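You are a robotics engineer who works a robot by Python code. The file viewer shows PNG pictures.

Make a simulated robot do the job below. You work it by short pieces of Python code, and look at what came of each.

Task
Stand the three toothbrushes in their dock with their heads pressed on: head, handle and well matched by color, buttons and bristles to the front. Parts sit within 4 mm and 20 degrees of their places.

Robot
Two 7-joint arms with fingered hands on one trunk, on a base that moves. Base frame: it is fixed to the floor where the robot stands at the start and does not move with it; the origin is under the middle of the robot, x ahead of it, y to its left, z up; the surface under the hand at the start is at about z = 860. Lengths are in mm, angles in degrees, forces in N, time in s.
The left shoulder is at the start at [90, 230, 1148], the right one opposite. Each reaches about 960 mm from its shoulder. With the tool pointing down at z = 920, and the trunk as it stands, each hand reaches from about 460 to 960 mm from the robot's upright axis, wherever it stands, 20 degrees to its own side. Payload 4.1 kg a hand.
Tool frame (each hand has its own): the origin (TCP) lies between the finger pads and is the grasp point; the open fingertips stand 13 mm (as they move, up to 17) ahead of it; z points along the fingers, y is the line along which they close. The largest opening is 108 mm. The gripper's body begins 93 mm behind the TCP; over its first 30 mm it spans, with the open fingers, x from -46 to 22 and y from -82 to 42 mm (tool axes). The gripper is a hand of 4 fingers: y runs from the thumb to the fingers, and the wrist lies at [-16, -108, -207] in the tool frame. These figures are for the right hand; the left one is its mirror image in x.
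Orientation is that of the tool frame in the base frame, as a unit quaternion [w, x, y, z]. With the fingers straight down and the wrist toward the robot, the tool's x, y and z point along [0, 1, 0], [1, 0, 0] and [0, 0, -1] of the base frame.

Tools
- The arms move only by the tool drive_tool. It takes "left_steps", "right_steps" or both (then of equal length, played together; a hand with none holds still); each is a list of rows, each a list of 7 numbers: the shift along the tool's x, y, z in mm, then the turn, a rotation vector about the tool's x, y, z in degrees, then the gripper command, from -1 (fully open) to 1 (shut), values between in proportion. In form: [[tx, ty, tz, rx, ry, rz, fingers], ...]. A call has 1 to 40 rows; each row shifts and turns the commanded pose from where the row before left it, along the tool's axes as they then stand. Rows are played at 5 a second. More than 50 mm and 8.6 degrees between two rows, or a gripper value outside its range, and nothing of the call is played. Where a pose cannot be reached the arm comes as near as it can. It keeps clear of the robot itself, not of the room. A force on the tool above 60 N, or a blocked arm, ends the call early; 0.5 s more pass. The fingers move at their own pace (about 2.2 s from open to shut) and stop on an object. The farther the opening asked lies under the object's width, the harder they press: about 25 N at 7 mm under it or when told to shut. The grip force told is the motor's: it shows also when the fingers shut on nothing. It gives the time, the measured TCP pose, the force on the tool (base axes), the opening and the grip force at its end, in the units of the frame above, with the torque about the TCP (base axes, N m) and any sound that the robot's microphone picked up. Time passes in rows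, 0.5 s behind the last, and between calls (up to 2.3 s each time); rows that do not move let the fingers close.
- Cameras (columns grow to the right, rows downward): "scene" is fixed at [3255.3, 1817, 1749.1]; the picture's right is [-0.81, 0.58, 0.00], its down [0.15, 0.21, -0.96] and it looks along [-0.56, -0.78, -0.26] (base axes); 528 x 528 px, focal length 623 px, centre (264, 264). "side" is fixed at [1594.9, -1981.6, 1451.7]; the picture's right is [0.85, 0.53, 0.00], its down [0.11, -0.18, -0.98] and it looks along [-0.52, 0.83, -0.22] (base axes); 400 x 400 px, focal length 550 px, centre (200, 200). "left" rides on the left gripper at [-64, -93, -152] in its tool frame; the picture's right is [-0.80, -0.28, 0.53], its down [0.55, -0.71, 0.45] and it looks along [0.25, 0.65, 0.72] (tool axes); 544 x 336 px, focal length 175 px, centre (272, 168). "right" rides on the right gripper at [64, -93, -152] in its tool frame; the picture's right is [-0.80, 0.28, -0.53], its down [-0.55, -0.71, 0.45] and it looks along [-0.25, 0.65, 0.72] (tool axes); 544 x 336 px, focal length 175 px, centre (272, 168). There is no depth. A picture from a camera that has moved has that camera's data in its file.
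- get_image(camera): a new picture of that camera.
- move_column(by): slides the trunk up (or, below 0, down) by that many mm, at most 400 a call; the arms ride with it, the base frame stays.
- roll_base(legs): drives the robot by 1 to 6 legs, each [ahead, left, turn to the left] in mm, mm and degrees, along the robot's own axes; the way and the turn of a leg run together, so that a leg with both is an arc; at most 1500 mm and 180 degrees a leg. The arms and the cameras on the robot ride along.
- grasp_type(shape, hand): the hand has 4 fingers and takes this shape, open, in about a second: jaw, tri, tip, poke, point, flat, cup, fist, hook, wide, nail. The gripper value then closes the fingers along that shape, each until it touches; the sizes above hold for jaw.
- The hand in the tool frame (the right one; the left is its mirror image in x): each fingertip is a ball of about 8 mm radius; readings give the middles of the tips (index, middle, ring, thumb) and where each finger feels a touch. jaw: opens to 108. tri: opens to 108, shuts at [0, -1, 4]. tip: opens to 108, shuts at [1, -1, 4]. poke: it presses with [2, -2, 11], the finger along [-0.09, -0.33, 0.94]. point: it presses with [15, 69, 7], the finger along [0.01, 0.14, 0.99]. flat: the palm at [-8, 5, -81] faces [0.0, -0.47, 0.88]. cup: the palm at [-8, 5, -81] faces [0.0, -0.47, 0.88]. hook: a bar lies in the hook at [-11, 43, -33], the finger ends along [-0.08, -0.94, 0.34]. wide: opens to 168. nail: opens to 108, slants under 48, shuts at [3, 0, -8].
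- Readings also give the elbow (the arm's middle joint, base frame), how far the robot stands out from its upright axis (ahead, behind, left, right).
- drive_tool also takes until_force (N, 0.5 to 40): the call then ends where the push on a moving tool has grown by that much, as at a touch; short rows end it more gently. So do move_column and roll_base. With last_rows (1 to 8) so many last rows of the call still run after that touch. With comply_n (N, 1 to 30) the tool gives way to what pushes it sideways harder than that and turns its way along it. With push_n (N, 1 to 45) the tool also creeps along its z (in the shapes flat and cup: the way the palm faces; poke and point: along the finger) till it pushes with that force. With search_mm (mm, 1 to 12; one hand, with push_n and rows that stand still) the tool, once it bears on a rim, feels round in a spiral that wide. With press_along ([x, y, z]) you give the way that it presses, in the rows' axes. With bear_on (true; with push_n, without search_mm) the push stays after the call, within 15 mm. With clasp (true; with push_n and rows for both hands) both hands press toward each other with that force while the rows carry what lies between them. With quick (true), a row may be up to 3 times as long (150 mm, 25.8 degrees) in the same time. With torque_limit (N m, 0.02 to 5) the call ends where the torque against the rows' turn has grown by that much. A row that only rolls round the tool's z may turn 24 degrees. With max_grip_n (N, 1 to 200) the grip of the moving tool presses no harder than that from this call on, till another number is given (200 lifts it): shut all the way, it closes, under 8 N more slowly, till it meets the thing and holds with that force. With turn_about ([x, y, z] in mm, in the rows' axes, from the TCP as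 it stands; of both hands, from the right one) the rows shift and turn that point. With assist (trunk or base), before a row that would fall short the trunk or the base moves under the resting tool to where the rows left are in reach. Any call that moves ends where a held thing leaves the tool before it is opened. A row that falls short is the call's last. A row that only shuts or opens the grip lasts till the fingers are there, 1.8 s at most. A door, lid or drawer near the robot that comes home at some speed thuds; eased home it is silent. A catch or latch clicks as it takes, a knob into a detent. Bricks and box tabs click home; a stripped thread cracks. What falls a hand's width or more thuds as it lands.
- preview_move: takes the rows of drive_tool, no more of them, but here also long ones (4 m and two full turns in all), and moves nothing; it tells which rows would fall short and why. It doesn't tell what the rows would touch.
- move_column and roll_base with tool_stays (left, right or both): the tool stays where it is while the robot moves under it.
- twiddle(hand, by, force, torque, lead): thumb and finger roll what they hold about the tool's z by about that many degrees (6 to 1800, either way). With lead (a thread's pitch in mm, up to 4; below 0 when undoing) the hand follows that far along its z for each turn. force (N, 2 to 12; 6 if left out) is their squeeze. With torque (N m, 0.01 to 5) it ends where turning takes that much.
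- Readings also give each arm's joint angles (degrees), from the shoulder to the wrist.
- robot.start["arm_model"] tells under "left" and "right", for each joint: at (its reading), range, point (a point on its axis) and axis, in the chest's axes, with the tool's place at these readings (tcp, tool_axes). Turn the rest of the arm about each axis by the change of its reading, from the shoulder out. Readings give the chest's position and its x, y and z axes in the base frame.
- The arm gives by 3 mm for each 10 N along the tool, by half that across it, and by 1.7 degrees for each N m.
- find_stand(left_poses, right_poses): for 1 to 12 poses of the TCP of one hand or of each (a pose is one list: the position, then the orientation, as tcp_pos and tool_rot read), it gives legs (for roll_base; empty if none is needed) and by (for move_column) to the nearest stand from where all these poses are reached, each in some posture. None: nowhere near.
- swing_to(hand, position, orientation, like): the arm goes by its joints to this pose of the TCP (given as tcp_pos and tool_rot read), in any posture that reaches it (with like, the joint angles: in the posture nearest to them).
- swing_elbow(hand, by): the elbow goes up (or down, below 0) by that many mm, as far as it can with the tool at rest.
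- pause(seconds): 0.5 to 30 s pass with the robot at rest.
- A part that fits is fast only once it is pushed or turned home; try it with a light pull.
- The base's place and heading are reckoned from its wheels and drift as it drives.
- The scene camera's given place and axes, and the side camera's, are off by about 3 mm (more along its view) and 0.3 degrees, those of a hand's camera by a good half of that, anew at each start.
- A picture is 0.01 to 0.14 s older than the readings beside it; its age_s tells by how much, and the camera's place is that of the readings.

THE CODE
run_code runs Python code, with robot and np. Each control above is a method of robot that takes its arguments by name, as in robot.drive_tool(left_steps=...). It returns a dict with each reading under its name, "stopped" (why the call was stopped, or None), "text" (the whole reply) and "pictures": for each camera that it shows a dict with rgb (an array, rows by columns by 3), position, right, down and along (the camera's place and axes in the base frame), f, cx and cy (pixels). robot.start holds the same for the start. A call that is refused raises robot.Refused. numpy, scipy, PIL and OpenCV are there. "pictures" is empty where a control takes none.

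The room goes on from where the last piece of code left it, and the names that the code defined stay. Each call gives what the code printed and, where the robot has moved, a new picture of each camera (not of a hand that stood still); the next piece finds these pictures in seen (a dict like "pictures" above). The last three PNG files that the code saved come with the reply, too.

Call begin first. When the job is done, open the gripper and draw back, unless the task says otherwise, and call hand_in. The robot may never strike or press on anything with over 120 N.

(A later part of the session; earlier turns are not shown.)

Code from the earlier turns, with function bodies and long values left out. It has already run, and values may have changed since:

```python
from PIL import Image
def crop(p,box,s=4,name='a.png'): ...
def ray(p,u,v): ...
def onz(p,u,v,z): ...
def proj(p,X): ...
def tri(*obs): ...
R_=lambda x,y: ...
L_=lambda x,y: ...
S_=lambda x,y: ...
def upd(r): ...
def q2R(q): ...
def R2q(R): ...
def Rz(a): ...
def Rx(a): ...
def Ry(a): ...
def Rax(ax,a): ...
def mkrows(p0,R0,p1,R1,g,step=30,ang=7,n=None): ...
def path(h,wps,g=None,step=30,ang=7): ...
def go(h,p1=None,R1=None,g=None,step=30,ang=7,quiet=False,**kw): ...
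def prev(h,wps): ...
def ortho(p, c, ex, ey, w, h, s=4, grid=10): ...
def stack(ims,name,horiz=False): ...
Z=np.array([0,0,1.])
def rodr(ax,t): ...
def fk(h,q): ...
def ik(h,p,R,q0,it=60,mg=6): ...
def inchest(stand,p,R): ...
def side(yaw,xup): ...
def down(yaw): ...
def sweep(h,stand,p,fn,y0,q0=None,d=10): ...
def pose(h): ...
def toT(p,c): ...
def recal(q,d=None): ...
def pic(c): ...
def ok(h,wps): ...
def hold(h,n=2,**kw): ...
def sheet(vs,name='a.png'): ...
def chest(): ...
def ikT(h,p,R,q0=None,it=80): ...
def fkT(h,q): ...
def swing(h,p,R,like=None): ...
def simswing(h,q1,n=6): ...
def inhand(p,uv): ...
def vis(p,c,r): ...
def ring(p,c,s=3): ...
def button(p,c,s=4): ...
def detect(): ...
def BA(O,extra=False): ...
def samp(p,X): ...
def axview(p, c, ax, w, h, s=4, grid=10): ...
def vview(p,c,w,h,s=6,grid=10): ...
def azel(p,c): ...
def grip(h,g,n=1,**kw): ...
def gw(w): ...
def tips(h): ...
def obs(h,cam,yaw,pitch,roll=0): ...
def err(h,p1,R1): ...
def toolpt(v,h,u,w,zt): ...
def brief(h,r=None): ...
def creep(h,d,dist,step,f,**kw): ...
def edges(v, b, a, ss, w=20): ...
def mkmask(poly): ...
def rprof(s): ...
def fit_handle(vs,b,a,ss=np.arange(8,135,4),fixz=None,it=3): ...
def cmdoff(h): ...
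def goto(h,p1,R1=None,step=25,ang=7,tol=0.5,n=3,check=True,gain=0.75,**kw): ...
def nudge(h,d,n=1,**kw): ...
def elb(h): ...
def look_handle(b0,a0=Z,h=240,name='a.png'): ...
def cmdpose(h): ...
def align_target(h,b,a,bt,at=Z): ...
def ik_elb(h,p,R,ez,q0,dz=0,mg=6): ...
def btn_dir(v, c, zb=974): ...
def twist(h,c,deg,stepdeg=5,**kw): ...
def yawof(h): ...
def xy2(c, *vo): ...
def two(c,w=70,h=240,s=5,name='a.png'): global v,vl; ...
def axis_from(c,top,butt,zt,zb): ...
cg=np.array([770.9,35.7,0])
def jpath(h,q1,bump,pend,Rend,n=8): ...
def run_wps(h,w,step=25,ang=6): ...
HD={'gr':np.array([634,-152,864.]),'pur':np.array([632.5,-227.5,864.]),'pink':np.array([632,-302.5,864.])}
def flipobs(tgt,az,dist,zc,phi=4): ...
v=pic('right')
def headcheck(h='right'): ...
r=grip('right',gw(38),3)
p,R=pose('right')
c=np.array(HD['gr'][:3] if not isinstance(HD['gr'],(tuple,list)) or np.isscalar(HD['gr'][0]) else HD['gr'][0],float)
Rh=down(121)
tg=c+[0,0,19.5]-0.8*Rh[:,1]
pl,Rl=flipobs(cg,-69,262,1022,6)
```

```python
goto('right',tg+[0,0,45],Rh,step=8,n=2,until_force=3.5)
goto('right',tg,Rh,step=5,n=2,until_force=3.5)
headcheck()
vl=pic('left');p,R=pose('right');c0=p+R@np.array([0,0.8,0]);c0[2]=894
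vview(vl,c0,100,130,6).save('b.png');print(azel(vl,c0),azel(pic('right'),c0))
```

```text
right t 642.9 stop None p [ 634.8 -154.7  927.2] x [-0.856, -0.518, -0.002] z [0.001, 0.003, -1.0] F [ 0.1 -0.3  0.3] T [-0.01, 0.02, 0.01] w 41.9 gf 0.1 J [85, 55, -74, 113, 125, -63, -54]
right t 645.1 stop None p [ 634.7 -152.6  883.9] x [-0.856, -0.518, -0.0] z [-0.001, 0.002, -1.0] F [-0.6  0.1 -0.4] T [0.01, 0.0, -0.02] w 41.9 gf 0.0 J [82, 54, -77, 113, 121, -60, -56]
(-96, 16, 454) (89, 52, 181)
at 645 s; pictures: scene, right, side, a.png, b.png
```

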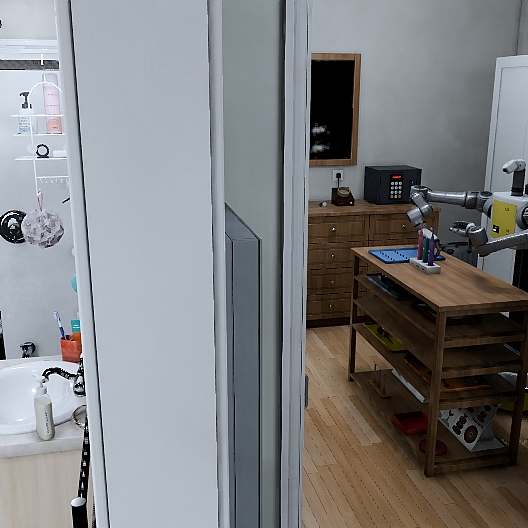

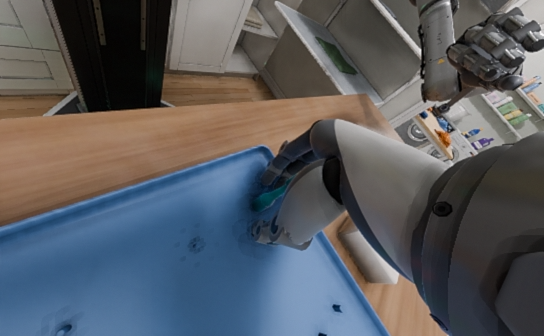

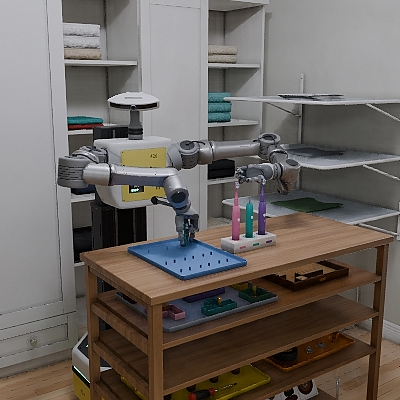

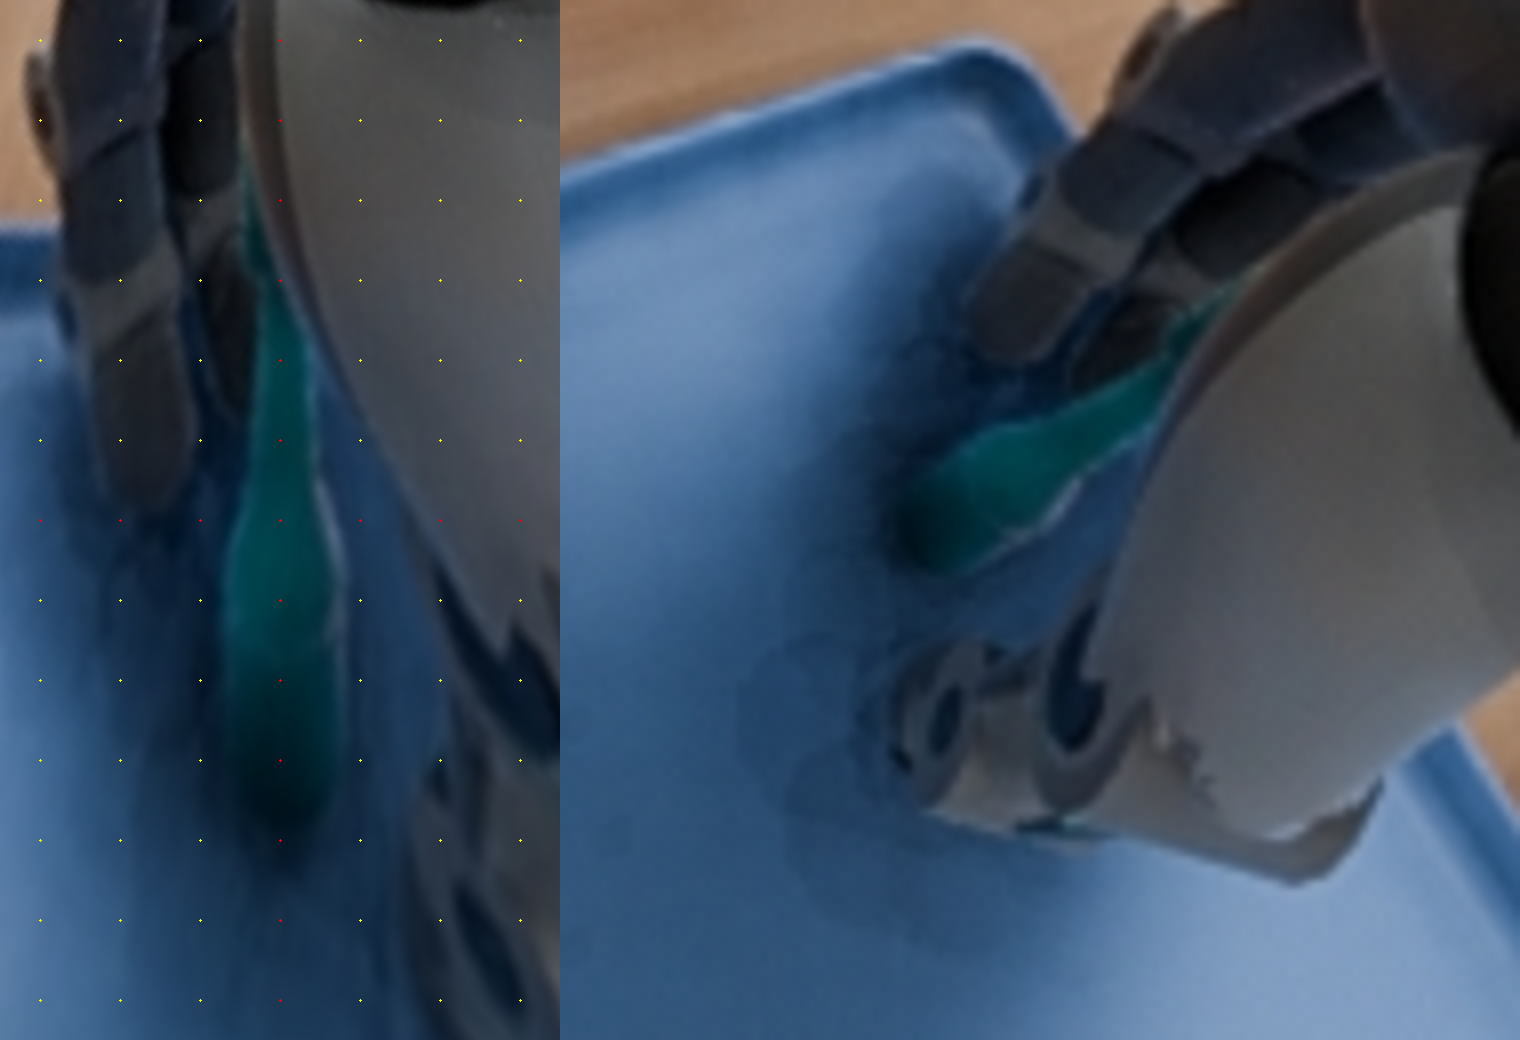

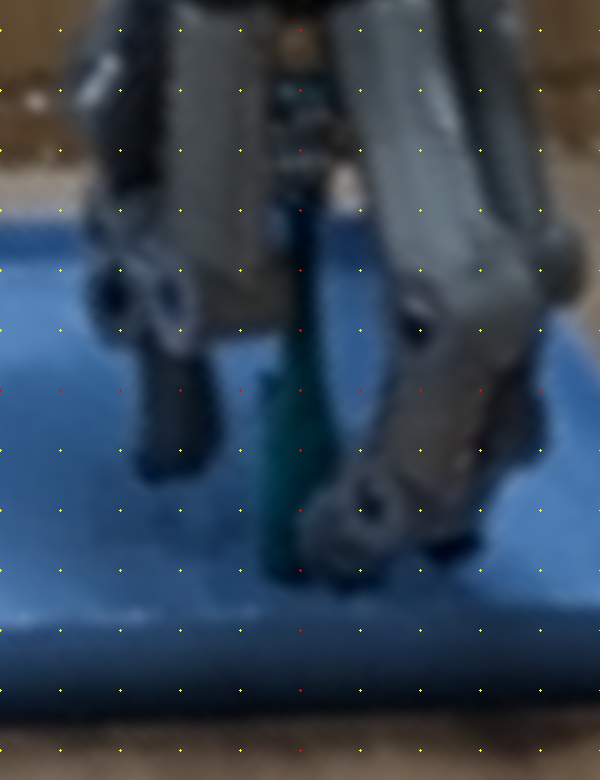

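```python
grip('right',gw(17),2,max_grip_n=6)
r=grip('right',1.0,4,max_grip_n=6);brief('right',r)
ypick=yawof('right');print(ypick)
p,R=pose('right')
goto('right',p+[0,0,10],step=2.5,n=0,until_force=5)
headcheck()
vl=pic('left');p,R=pose('right');c0=p+R@np.array([0,0.8,0]);c0[2]=894
vview(vl,c0,100,130,6).save('b.png')
```

```text
right t 648.6 stop None p [ 634.6 -152.5  884.3] x [-0.856, -0.518, -0.0] z [-0.001, 0.002, -1.0] F [0.  0.1 0.4] T [0.01, 0.03, 0.02] w 5.0 gf 4.3 J [82, 54, -77, 113, 121, -60, -56]
    right_touch [[6.8, 6.8, 5.1], [-4.9, 4.2, 3.7], None, [0.4, -5.7, 4.0]]
121.17526043593865
right t 650.3 stop None p [ 634.7 -153.2  896.2] x [-0.856, -0.518, -0.0] z [-0.001, 0.002, -1.0] F [-0.4 -0.1 -0.8] T [0.01, 0.03, 0.0] w 5.0 gf 4.7 J [82, 54, -76, 113, 122, -60, -55]
    right_touch [[6.2, 6.8, 4.2], [-4.8, 3.7, 4.3], None, [0.2, -5.8, 3.2]]
at 650 s; pictures: scene, right, side, a.png, b.png
```

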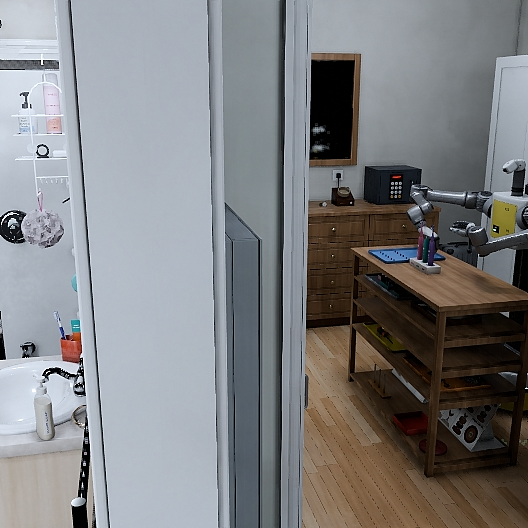

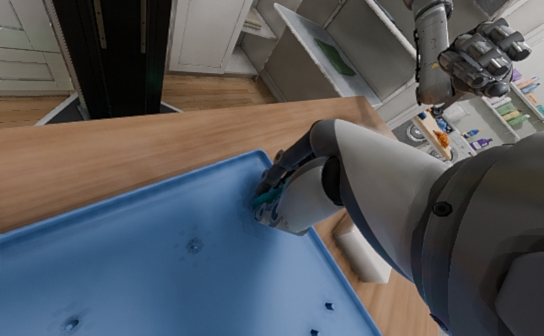

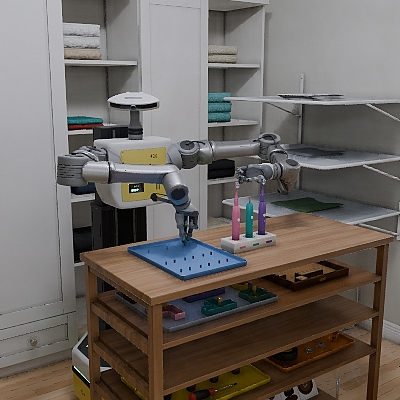

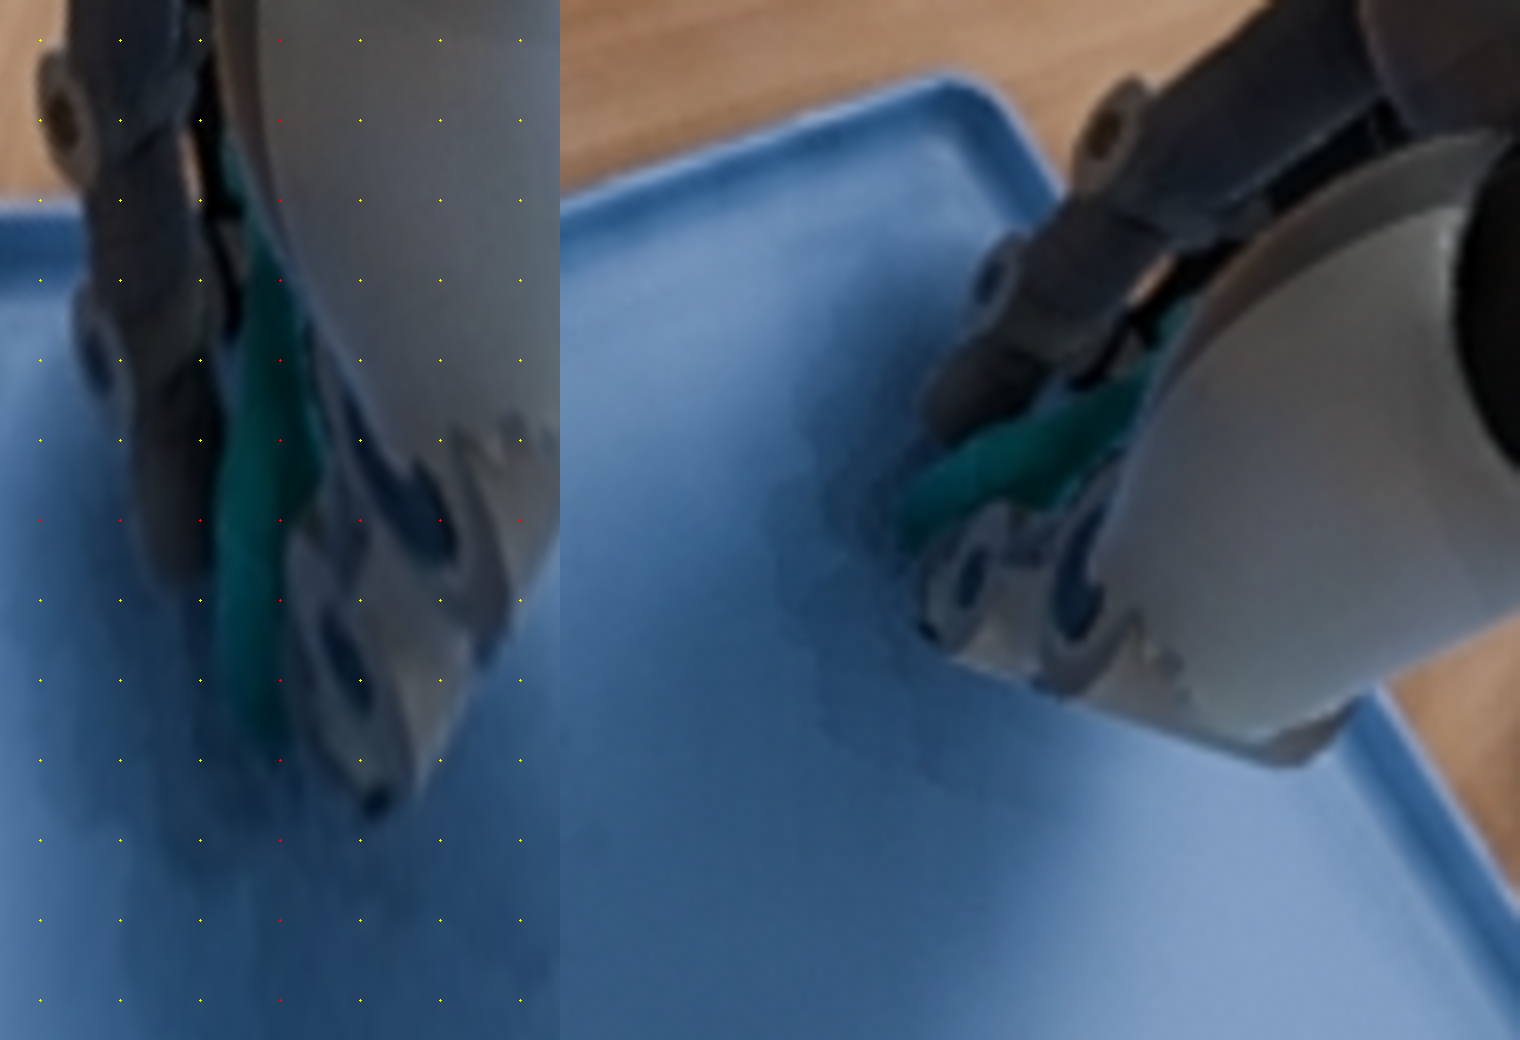

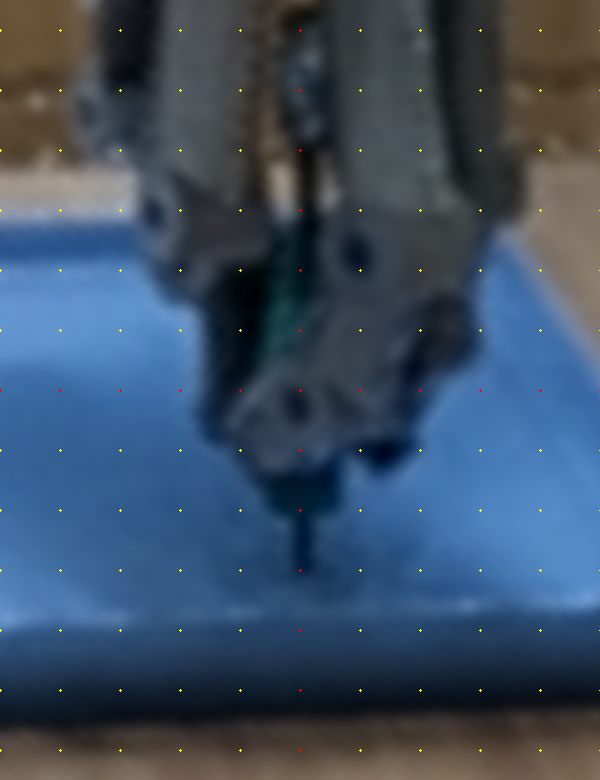

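```python
p,R=pose('right')
goto('right',p+[0,0,20],step=2.5,n=0,until_force=5)
r=grip('right',1.0,3,max_grip_n=6);brief('right',r)
goto('right',[636,-152,1000],Rh,step=15,n=0)
goto('right',[640,-152,1100.],down(90),step=18,ang=5,n=0)
goto('right',[690,-110,1165.],down(45),step=18,ang=5,n=0)
yp=ypick-91
goto('right',[770,34.5,1165.],down(yp),step=15,ang=5,n=1)
ch=np.array([770.9,35.7,1045.])
two([770.9,35.7,1110],160,220,4)
```

```text
right t 652.8 stop None p [ 635.4 -153.   917.2] x [-0.856, -0.518, -0.0] z [-0.001, 0.002, -1.0] F [-0.   0.5 -0.2] T [0.01, -0.02, 0.02] w 3.1 gf 4.5 J [86, 55, -76, 113, 125, -62, -55]
    right_touch [[5.8, 7.4, 4.9], [-4.2, 4.2, 4.2], None, [0.2, -6.9, 4.2]]
right t 653.9 stop None p [ 635.3 -153.   917.2] x [-0.856, -0.518, -0.0] z [-0.001, 0.002, -1.0] F [ 0.1  0.1 -0.3] T [-0.01, 0.01, -0.05] w 3.2 gf 4.1 J [86, 55, -76, 113, 125, -62, -55]
    right_touch [[5.4, 7.6, 5.7], [-3.9, 4.0, 3.8], None, [0.2, -5.9, 4.8]]
right t 655.8 stop None p [ 637.7 -150.4 1001.1] x [-0.861, -0.509, 0.004] z [-0.001, -0.007, -1.0] F [1.  0.1 0. ] T [0.0, 0.0, 0.02] w 3.2 gf 4.4 J [91, 57, -71, 110, 132, -68, -52]
    right_touch [[5.9, 6.9, 5.2], [-3.9, 3.3, 3.9], None, [0.0, -6.1, 3.8]]
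right t 657.9 stop None p [ 641.3 -151.8 1102.4] x [-1.0, -0.006, 0.002] z [-0.002, 0.01, -1.0] F [-0.4 -0.7 -0.4] T [-0.0, -0.02, -0.02] w 3.2 gf 3.9 J [103, 66, -72, 117, 127, -57, -19]
    right_touch [[6.3, 7.2, 5.4], [-4.2, 4.7, 4.3], None, [-0.5, -6.5, 4.0]]
right t 660.6 stop None p [ 690.3 -110.1 1165.6] x [-0.708, 0.706, -0.007] z [0.003, -0.007, -1.0] F [ 0.2 -0.  -0.6] T [-0.02, 0.02, 0.0] w 4.2 gf 4.5 J [121, 61, -88, 117, 101, -53, 41]
    right_touch [[5.8, 6.8, 5.4], [-5.2, 3.2, 4.9], None, [-0.1, -5.9, 3.0]]
right t 664.8 stop None p [ 770.6   34.  1164.4] x [-0.498, 0.867, 0.002] z [-0.004, -0.001, -1.0] F [-0.4 -0.1  0.5] T [-0.01, 0.02, 0.03] w 4.9 gf 4.2 J [124, 35, -92, 91, 97, -56, 57]
    right_touch [[6.2, 6.0, 4.4], [-5.1, 3.5, 3.6], None, [-0.3, -5.6, 2.8]]
(-3, 62, 235) (-69, -19, 277)
at 665 s; pictures: scene, right, side, a.png
```

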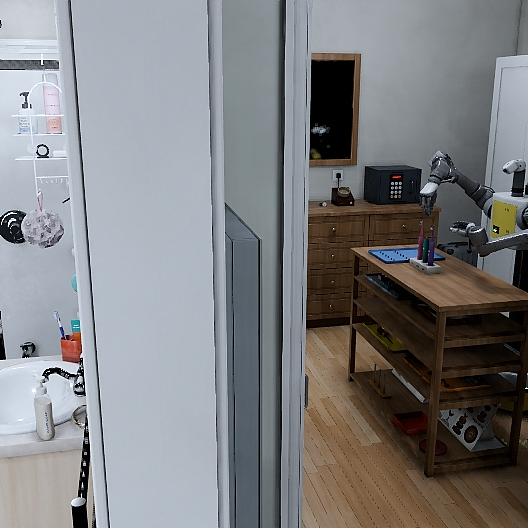

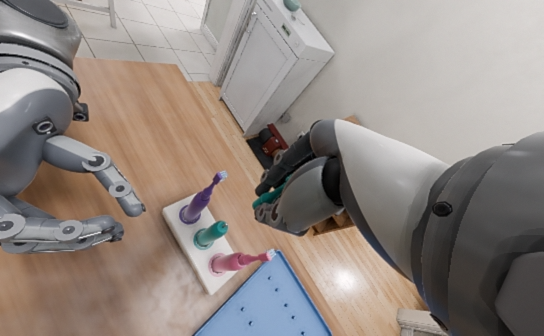

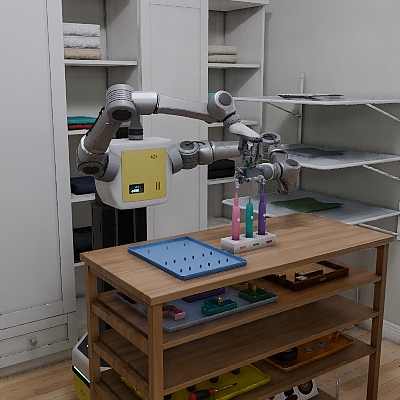

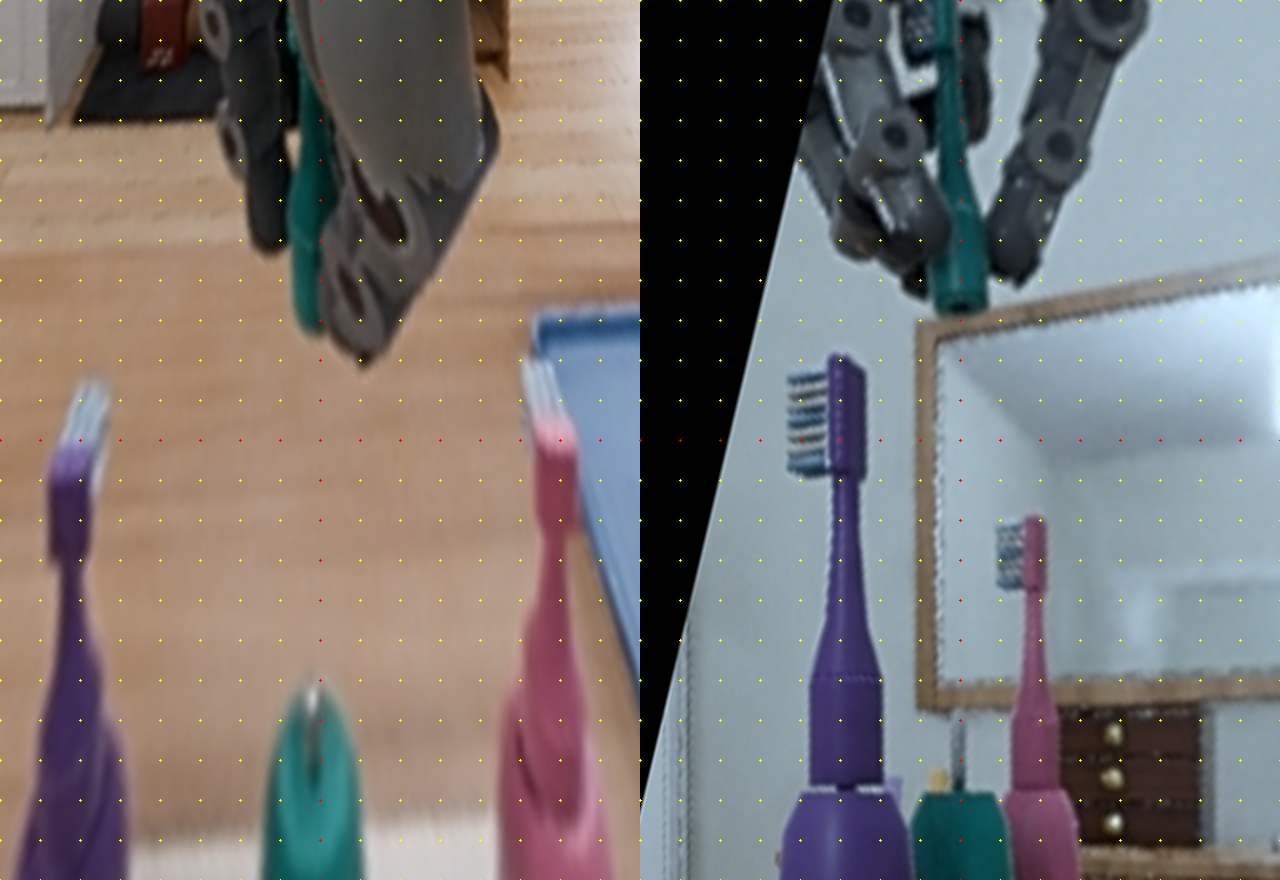

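```python
goto('right',[770,35,1086.],down(yp),step=6,n=1,until_force=3)
two(ch+[0,0,35],90,130,8)
Image.fromarray(v['rgb']).resize((1088,672),Image.BICUBIC).save('b.png')
```

```text
right t 669.5 stop None p [ 770.5   33.9 1085.1] x [-0.507, 0.862, -0.002] z [0.002, -0.001, -1.0] F [ 0.7 -0.4 -0.1] T [-0.01, -0.0, 0.0] w 4.6 gf 4.3 J [120, 34, -97, 98, 86, -50, 66]
    right_touch [[5.8, 5.1, 5.6], [-5.6, 3.6, 3.6], None, [-0.2, -6.3, 4.8]]
(-3, 55, 195) (-69, -12, 269)
at 669 s; pictures: scene, right, side, a.png, b.png
```

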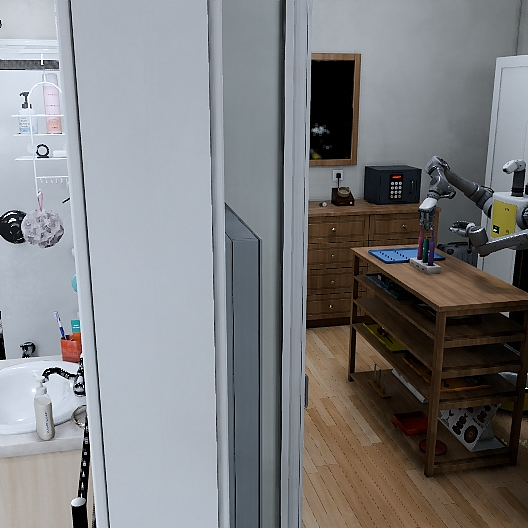

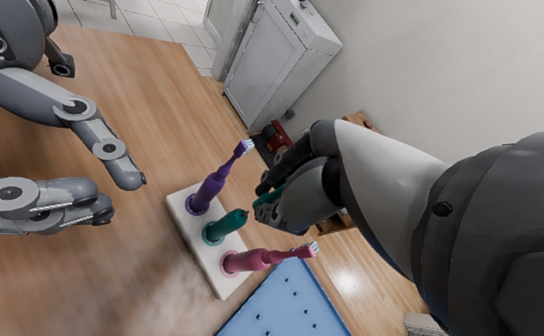

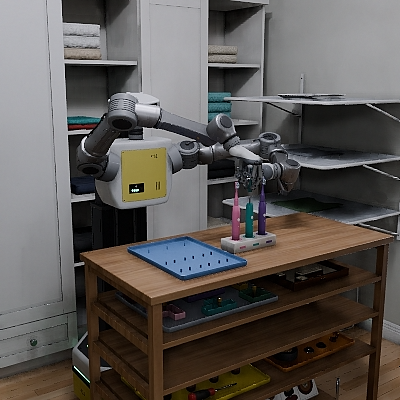

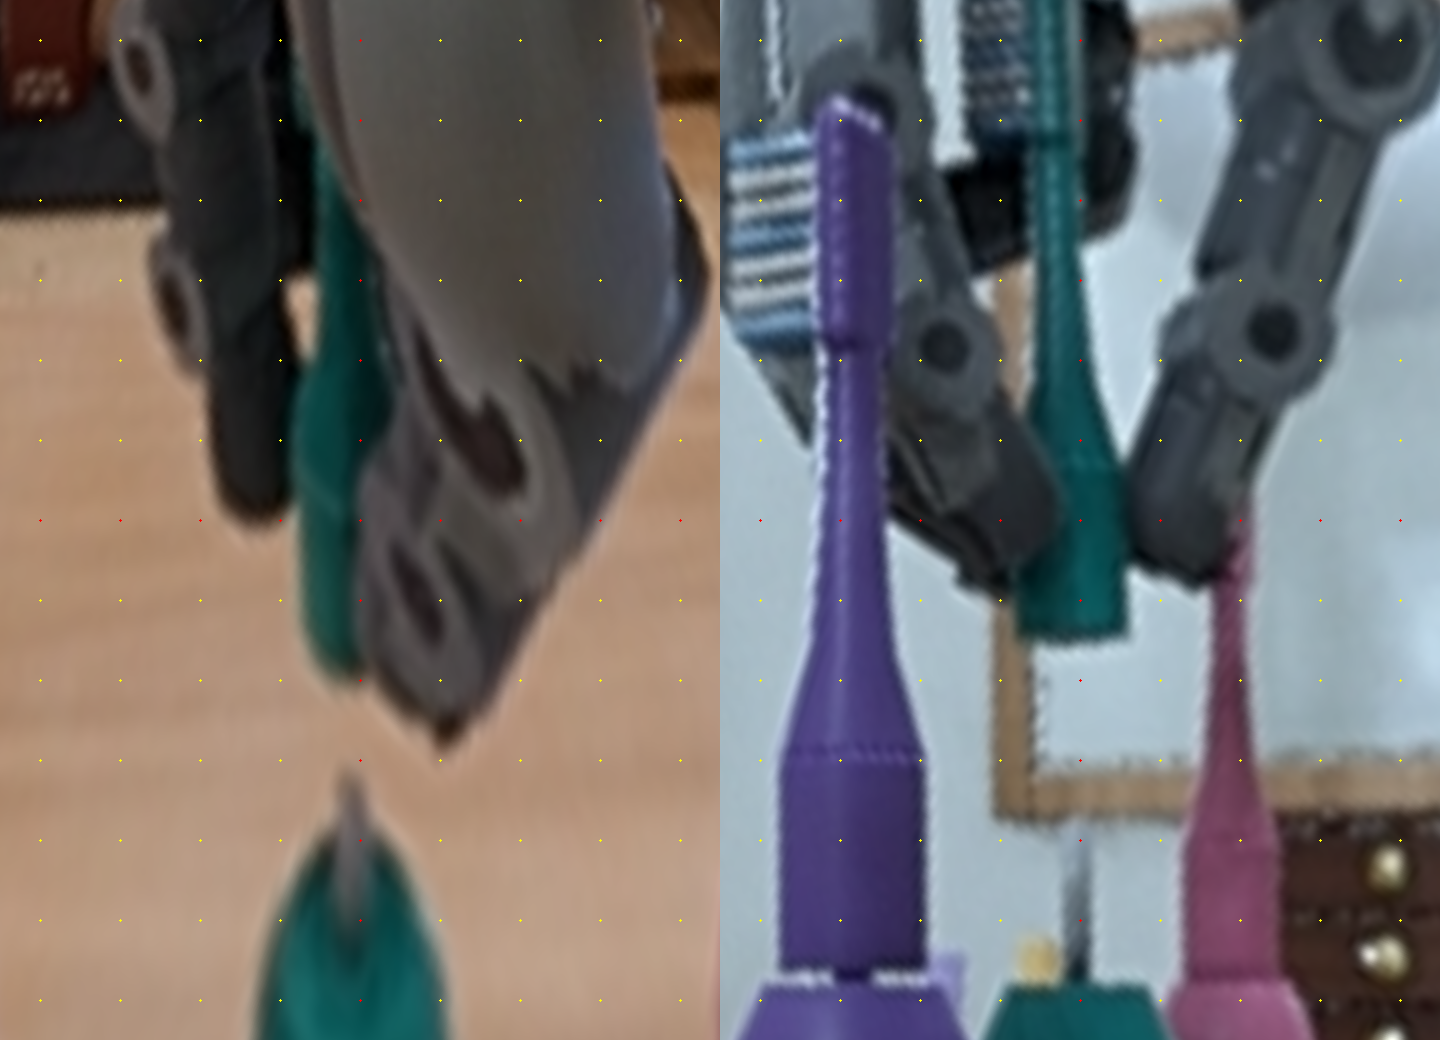

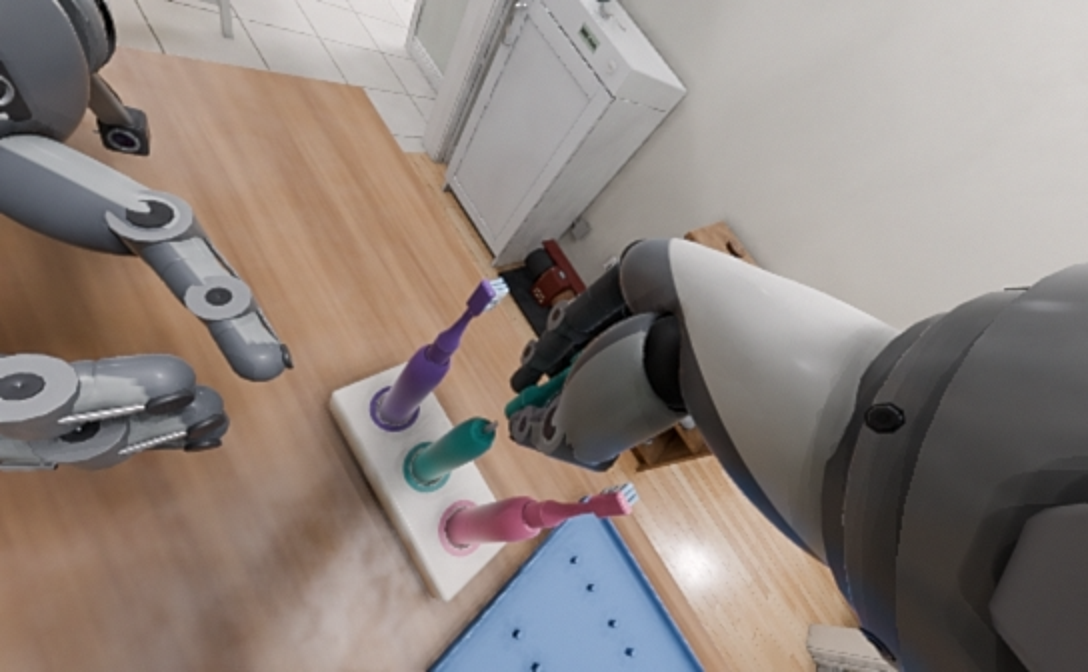

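```python
b,a=axis_from(ch,(-2.4,-3.0),(-0.5,-0.9),1123,1065.6)
sh=xy2(ch,(v,-1.2),(vl,-0.5));print('shaft',sh)
pt,Rt=align_target('right',b,a,[sh[0],sh[1],1048.5]);print(pt,Rt[:,2])
goto('right',pt+[0,0,10],Rt,step=3,ang=1,n=1,until_force=3)
goto('right',pt,Rt,step=2,n=2,until_force=3)
two(ch+[0,0,15],50,90,12)
```

```text
butt [ 771.7   36.2 1065.6] axis [0.027, 0.033, 0.999]
shaft [771.   36.9]
[ 769.3   34.  1067.9] [ 0.  0. -1.]
right t 671.7 stop None p [ 768.1   34.1 1078.8] x [-0.509, 0.861, 0.012] z [0.035, 0.035, -0.999] F [-0.4 -0.1  1.4] T [0.03, 0.04, 0.02] w 6.0 gf 4.5 J [119, 36, -98, 101, 80, -48, 71]
    right_touch [[5.8, 5.6, 3.8], [-5.0, 3.7, 4.2], None, [0.0, -6.1, 3.2]]
right t 674.3 stop None p [ 769.4   33.8 1068.3] x [-0.502, 0.865, 0.014] z [0.026, 0.031, -0.999] F [ 0.2  0.4 -0.3] T [-0.01, -0.01, 0.01] w 4.8 gf 4.5 J [118, 35, -99, 101, 80, -47, 72]
    right_touch [[6.2, 5.6, 5.2], [-4.5, 3.7, 4.3], None, [0.0, -5.4, 4.0]]
(-1, 54, 197) (-69, -8, 265)
at 674 s; pictures: scene, right, side, a.png
```

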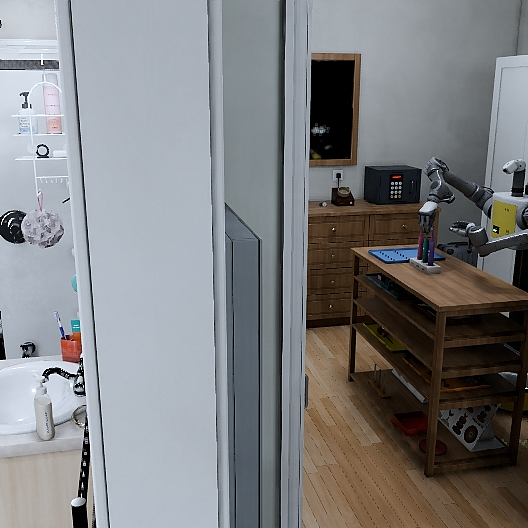

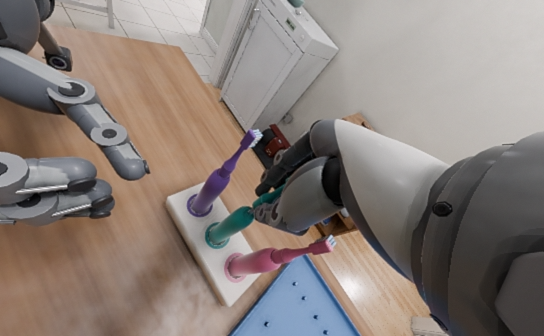

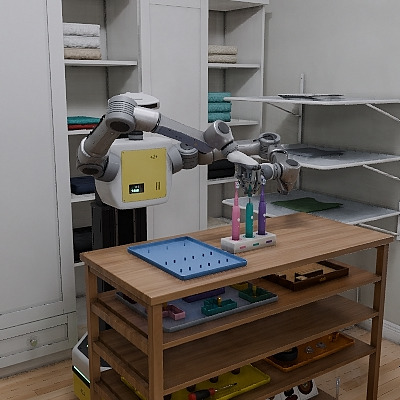

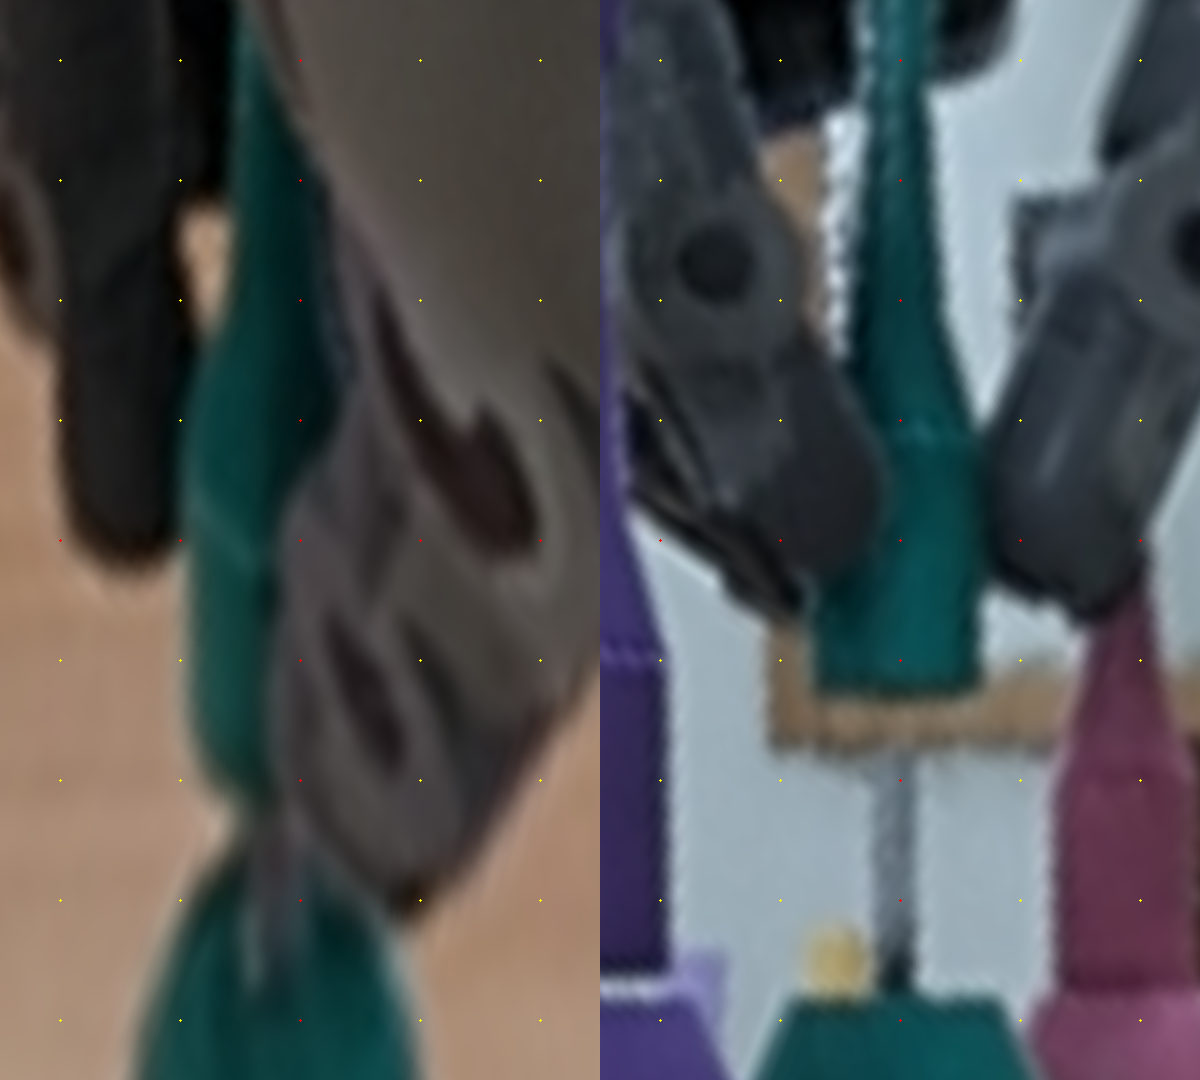

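```python
r=creep('right',-Z,10,0.7,2.5)
if not r['stopped']: r=creep('right',-Z,15,0.7,6)
two(ch,50,80,12)
```

```text
right t 677.8 stop None p [ 769.6   35.1 1056.8] x [-0.502, 0.865, 0.016] z [0.026, 0.033, -0.999] F [ 0.9 -0.1  1.2] T [0.02, -0.0, -0.01] w 4.3 gf 4.2 J [118, 35, -99, 102, 78, -47, 74]
    right_touch [[5.5, 6.5, 5.0], [-4.6, 4.0, 3.9], None, [-0.6, -6.4, 3.0]]
right t 682.7 stop stopped in row 22 (right hand): the force on the tool changed by as much as was asked; the commanded pose now lies on the row's line, as far along as the tool got p [ 769.7   34.9 1048.2] x [-0.502, 0.865, 0.014] z [0.026, 0.031, -0.999] F [-0.5 -0.9  2.9] T [-0.0, 0.01, -0.01] w 4.8 gf 5.8 J [117, 34, -100, 102, 76, -47, 74]
    right_touch [[5.9, 6.6, 4.2], [-6.1, 4.0, 4.2], None, [0.5, -6.5, 3.2]]
    stopped in row 22 (right hand) the force on the tool changed by as much as was asked; the commanded pose now lies on the row's line, as far along as the tool got
(-1, 53, 193) (-69, -5, 263)
at 683 s; pictures: scene, right, side, a.png
```

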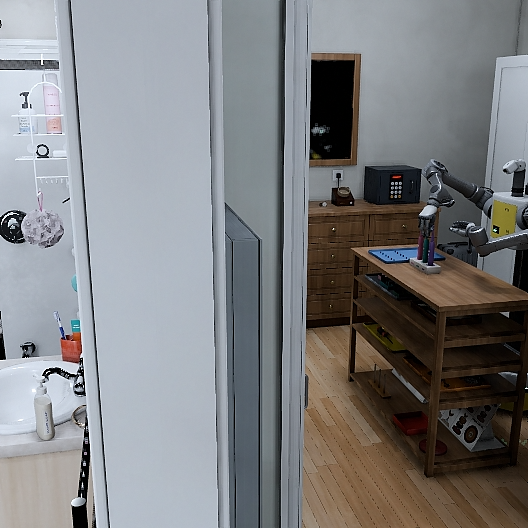

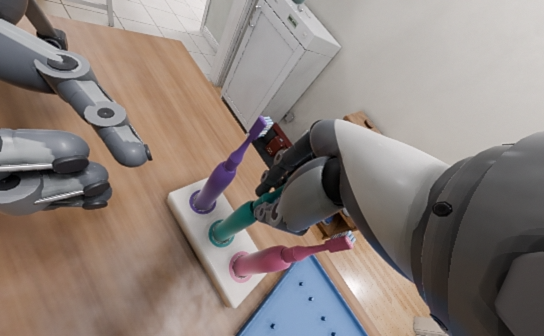

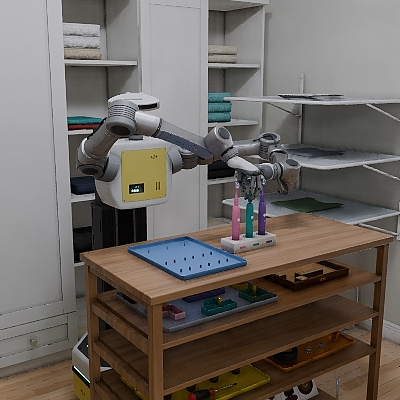

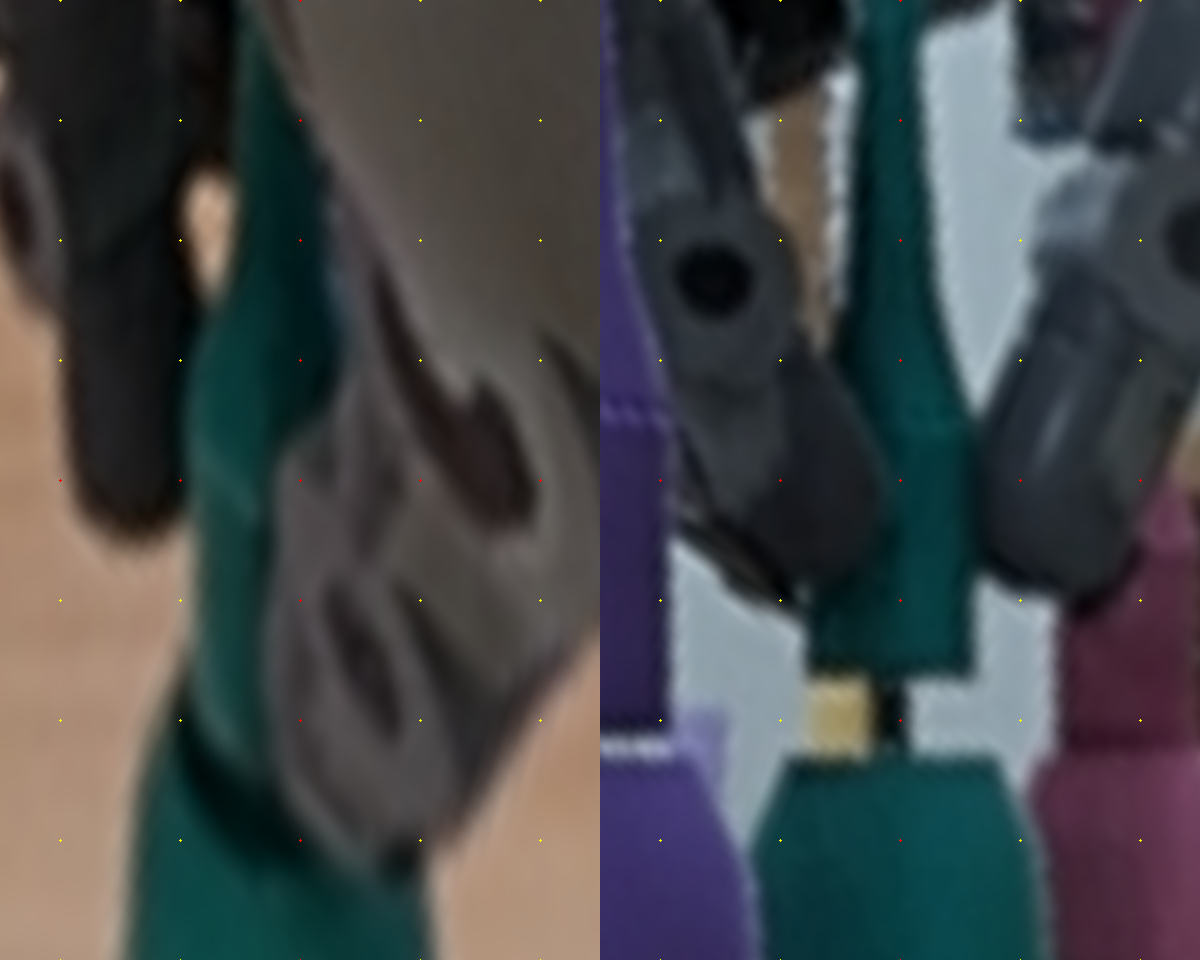

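```python
grip('right',1.0,3,max_grip_n=14)
r=creep('right',-Z,11.2,0.7,14)
print([l for l in r['text'].split('\n') if 'heard' in l or 'sound' in l])
two(ch,70,80,10)
```

```text
right t 687.5 stop None p [ 771.2   35.4 1040.3] x [-0.502, 0.865, 0.017] z [0.029, 0.036, -0.999] F [ 0.2 -2.  11.6] T [-0.02, -0.02, -0.02] w 3.9 gf 13.9 J [116, 34, -100, 102, 74, -47, 75]
    right_touch [[7.5, 5.2, 4.6], [-5.5, 3.8, 6.7], None, [0.1, -6.3, 3.3]]
    heard snap
['heard: snap']
(-1, 52, 187) (-69, -5, 264)
at 688 s; pictures: scene, right, side, a.png
```

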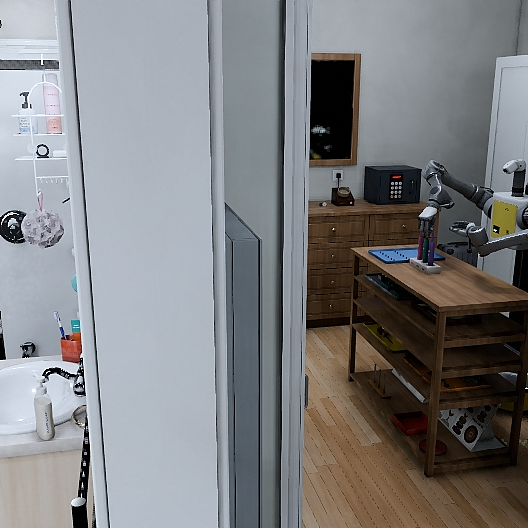

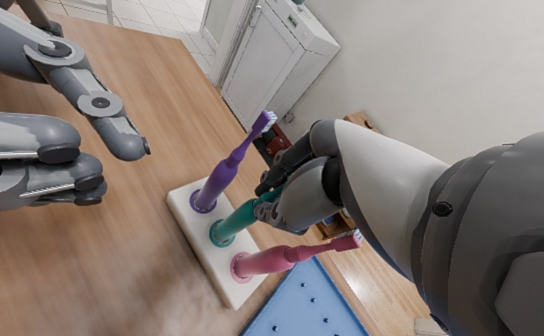

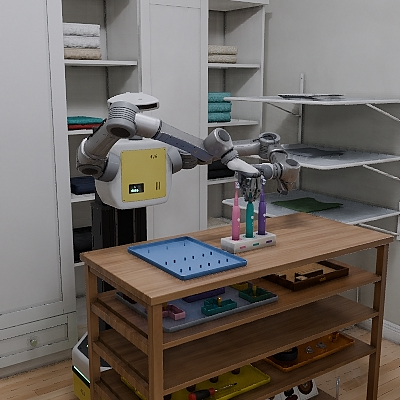

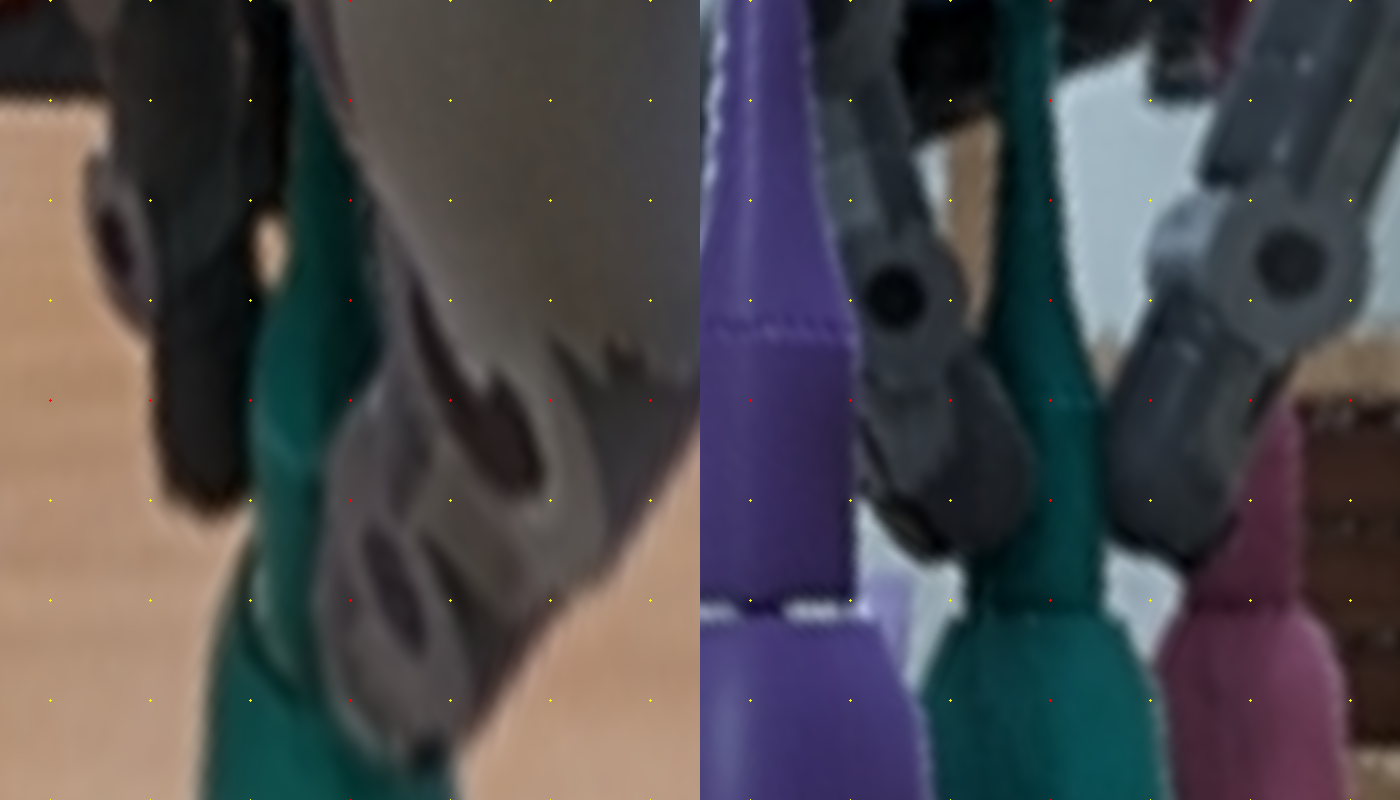

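```python
nudge('right',[0,0,10],6)
two(ch,70,80,10)
```

```text
right t 689.4 stop None p [ 771.    36.2 1045.3] x [-0.501, 0.866, 0.014] z [0.026, 0.031, -0.999] F [-1.  -0.6 -0.1] T [-0.01, -0.02, 0.02] w 3.9 gf 9.5 J [116, 34, -99, 102, 76, -47, 74]
    right_touch [[6.2, 6.3, 3.9], [-5.6, 3.7, 4.2], None, [0.2, -5.5, 3.6]]
(-1, 53, 189) (-69, -5, 263)
at 689 s; pictures: scene, right, side, a.png
```

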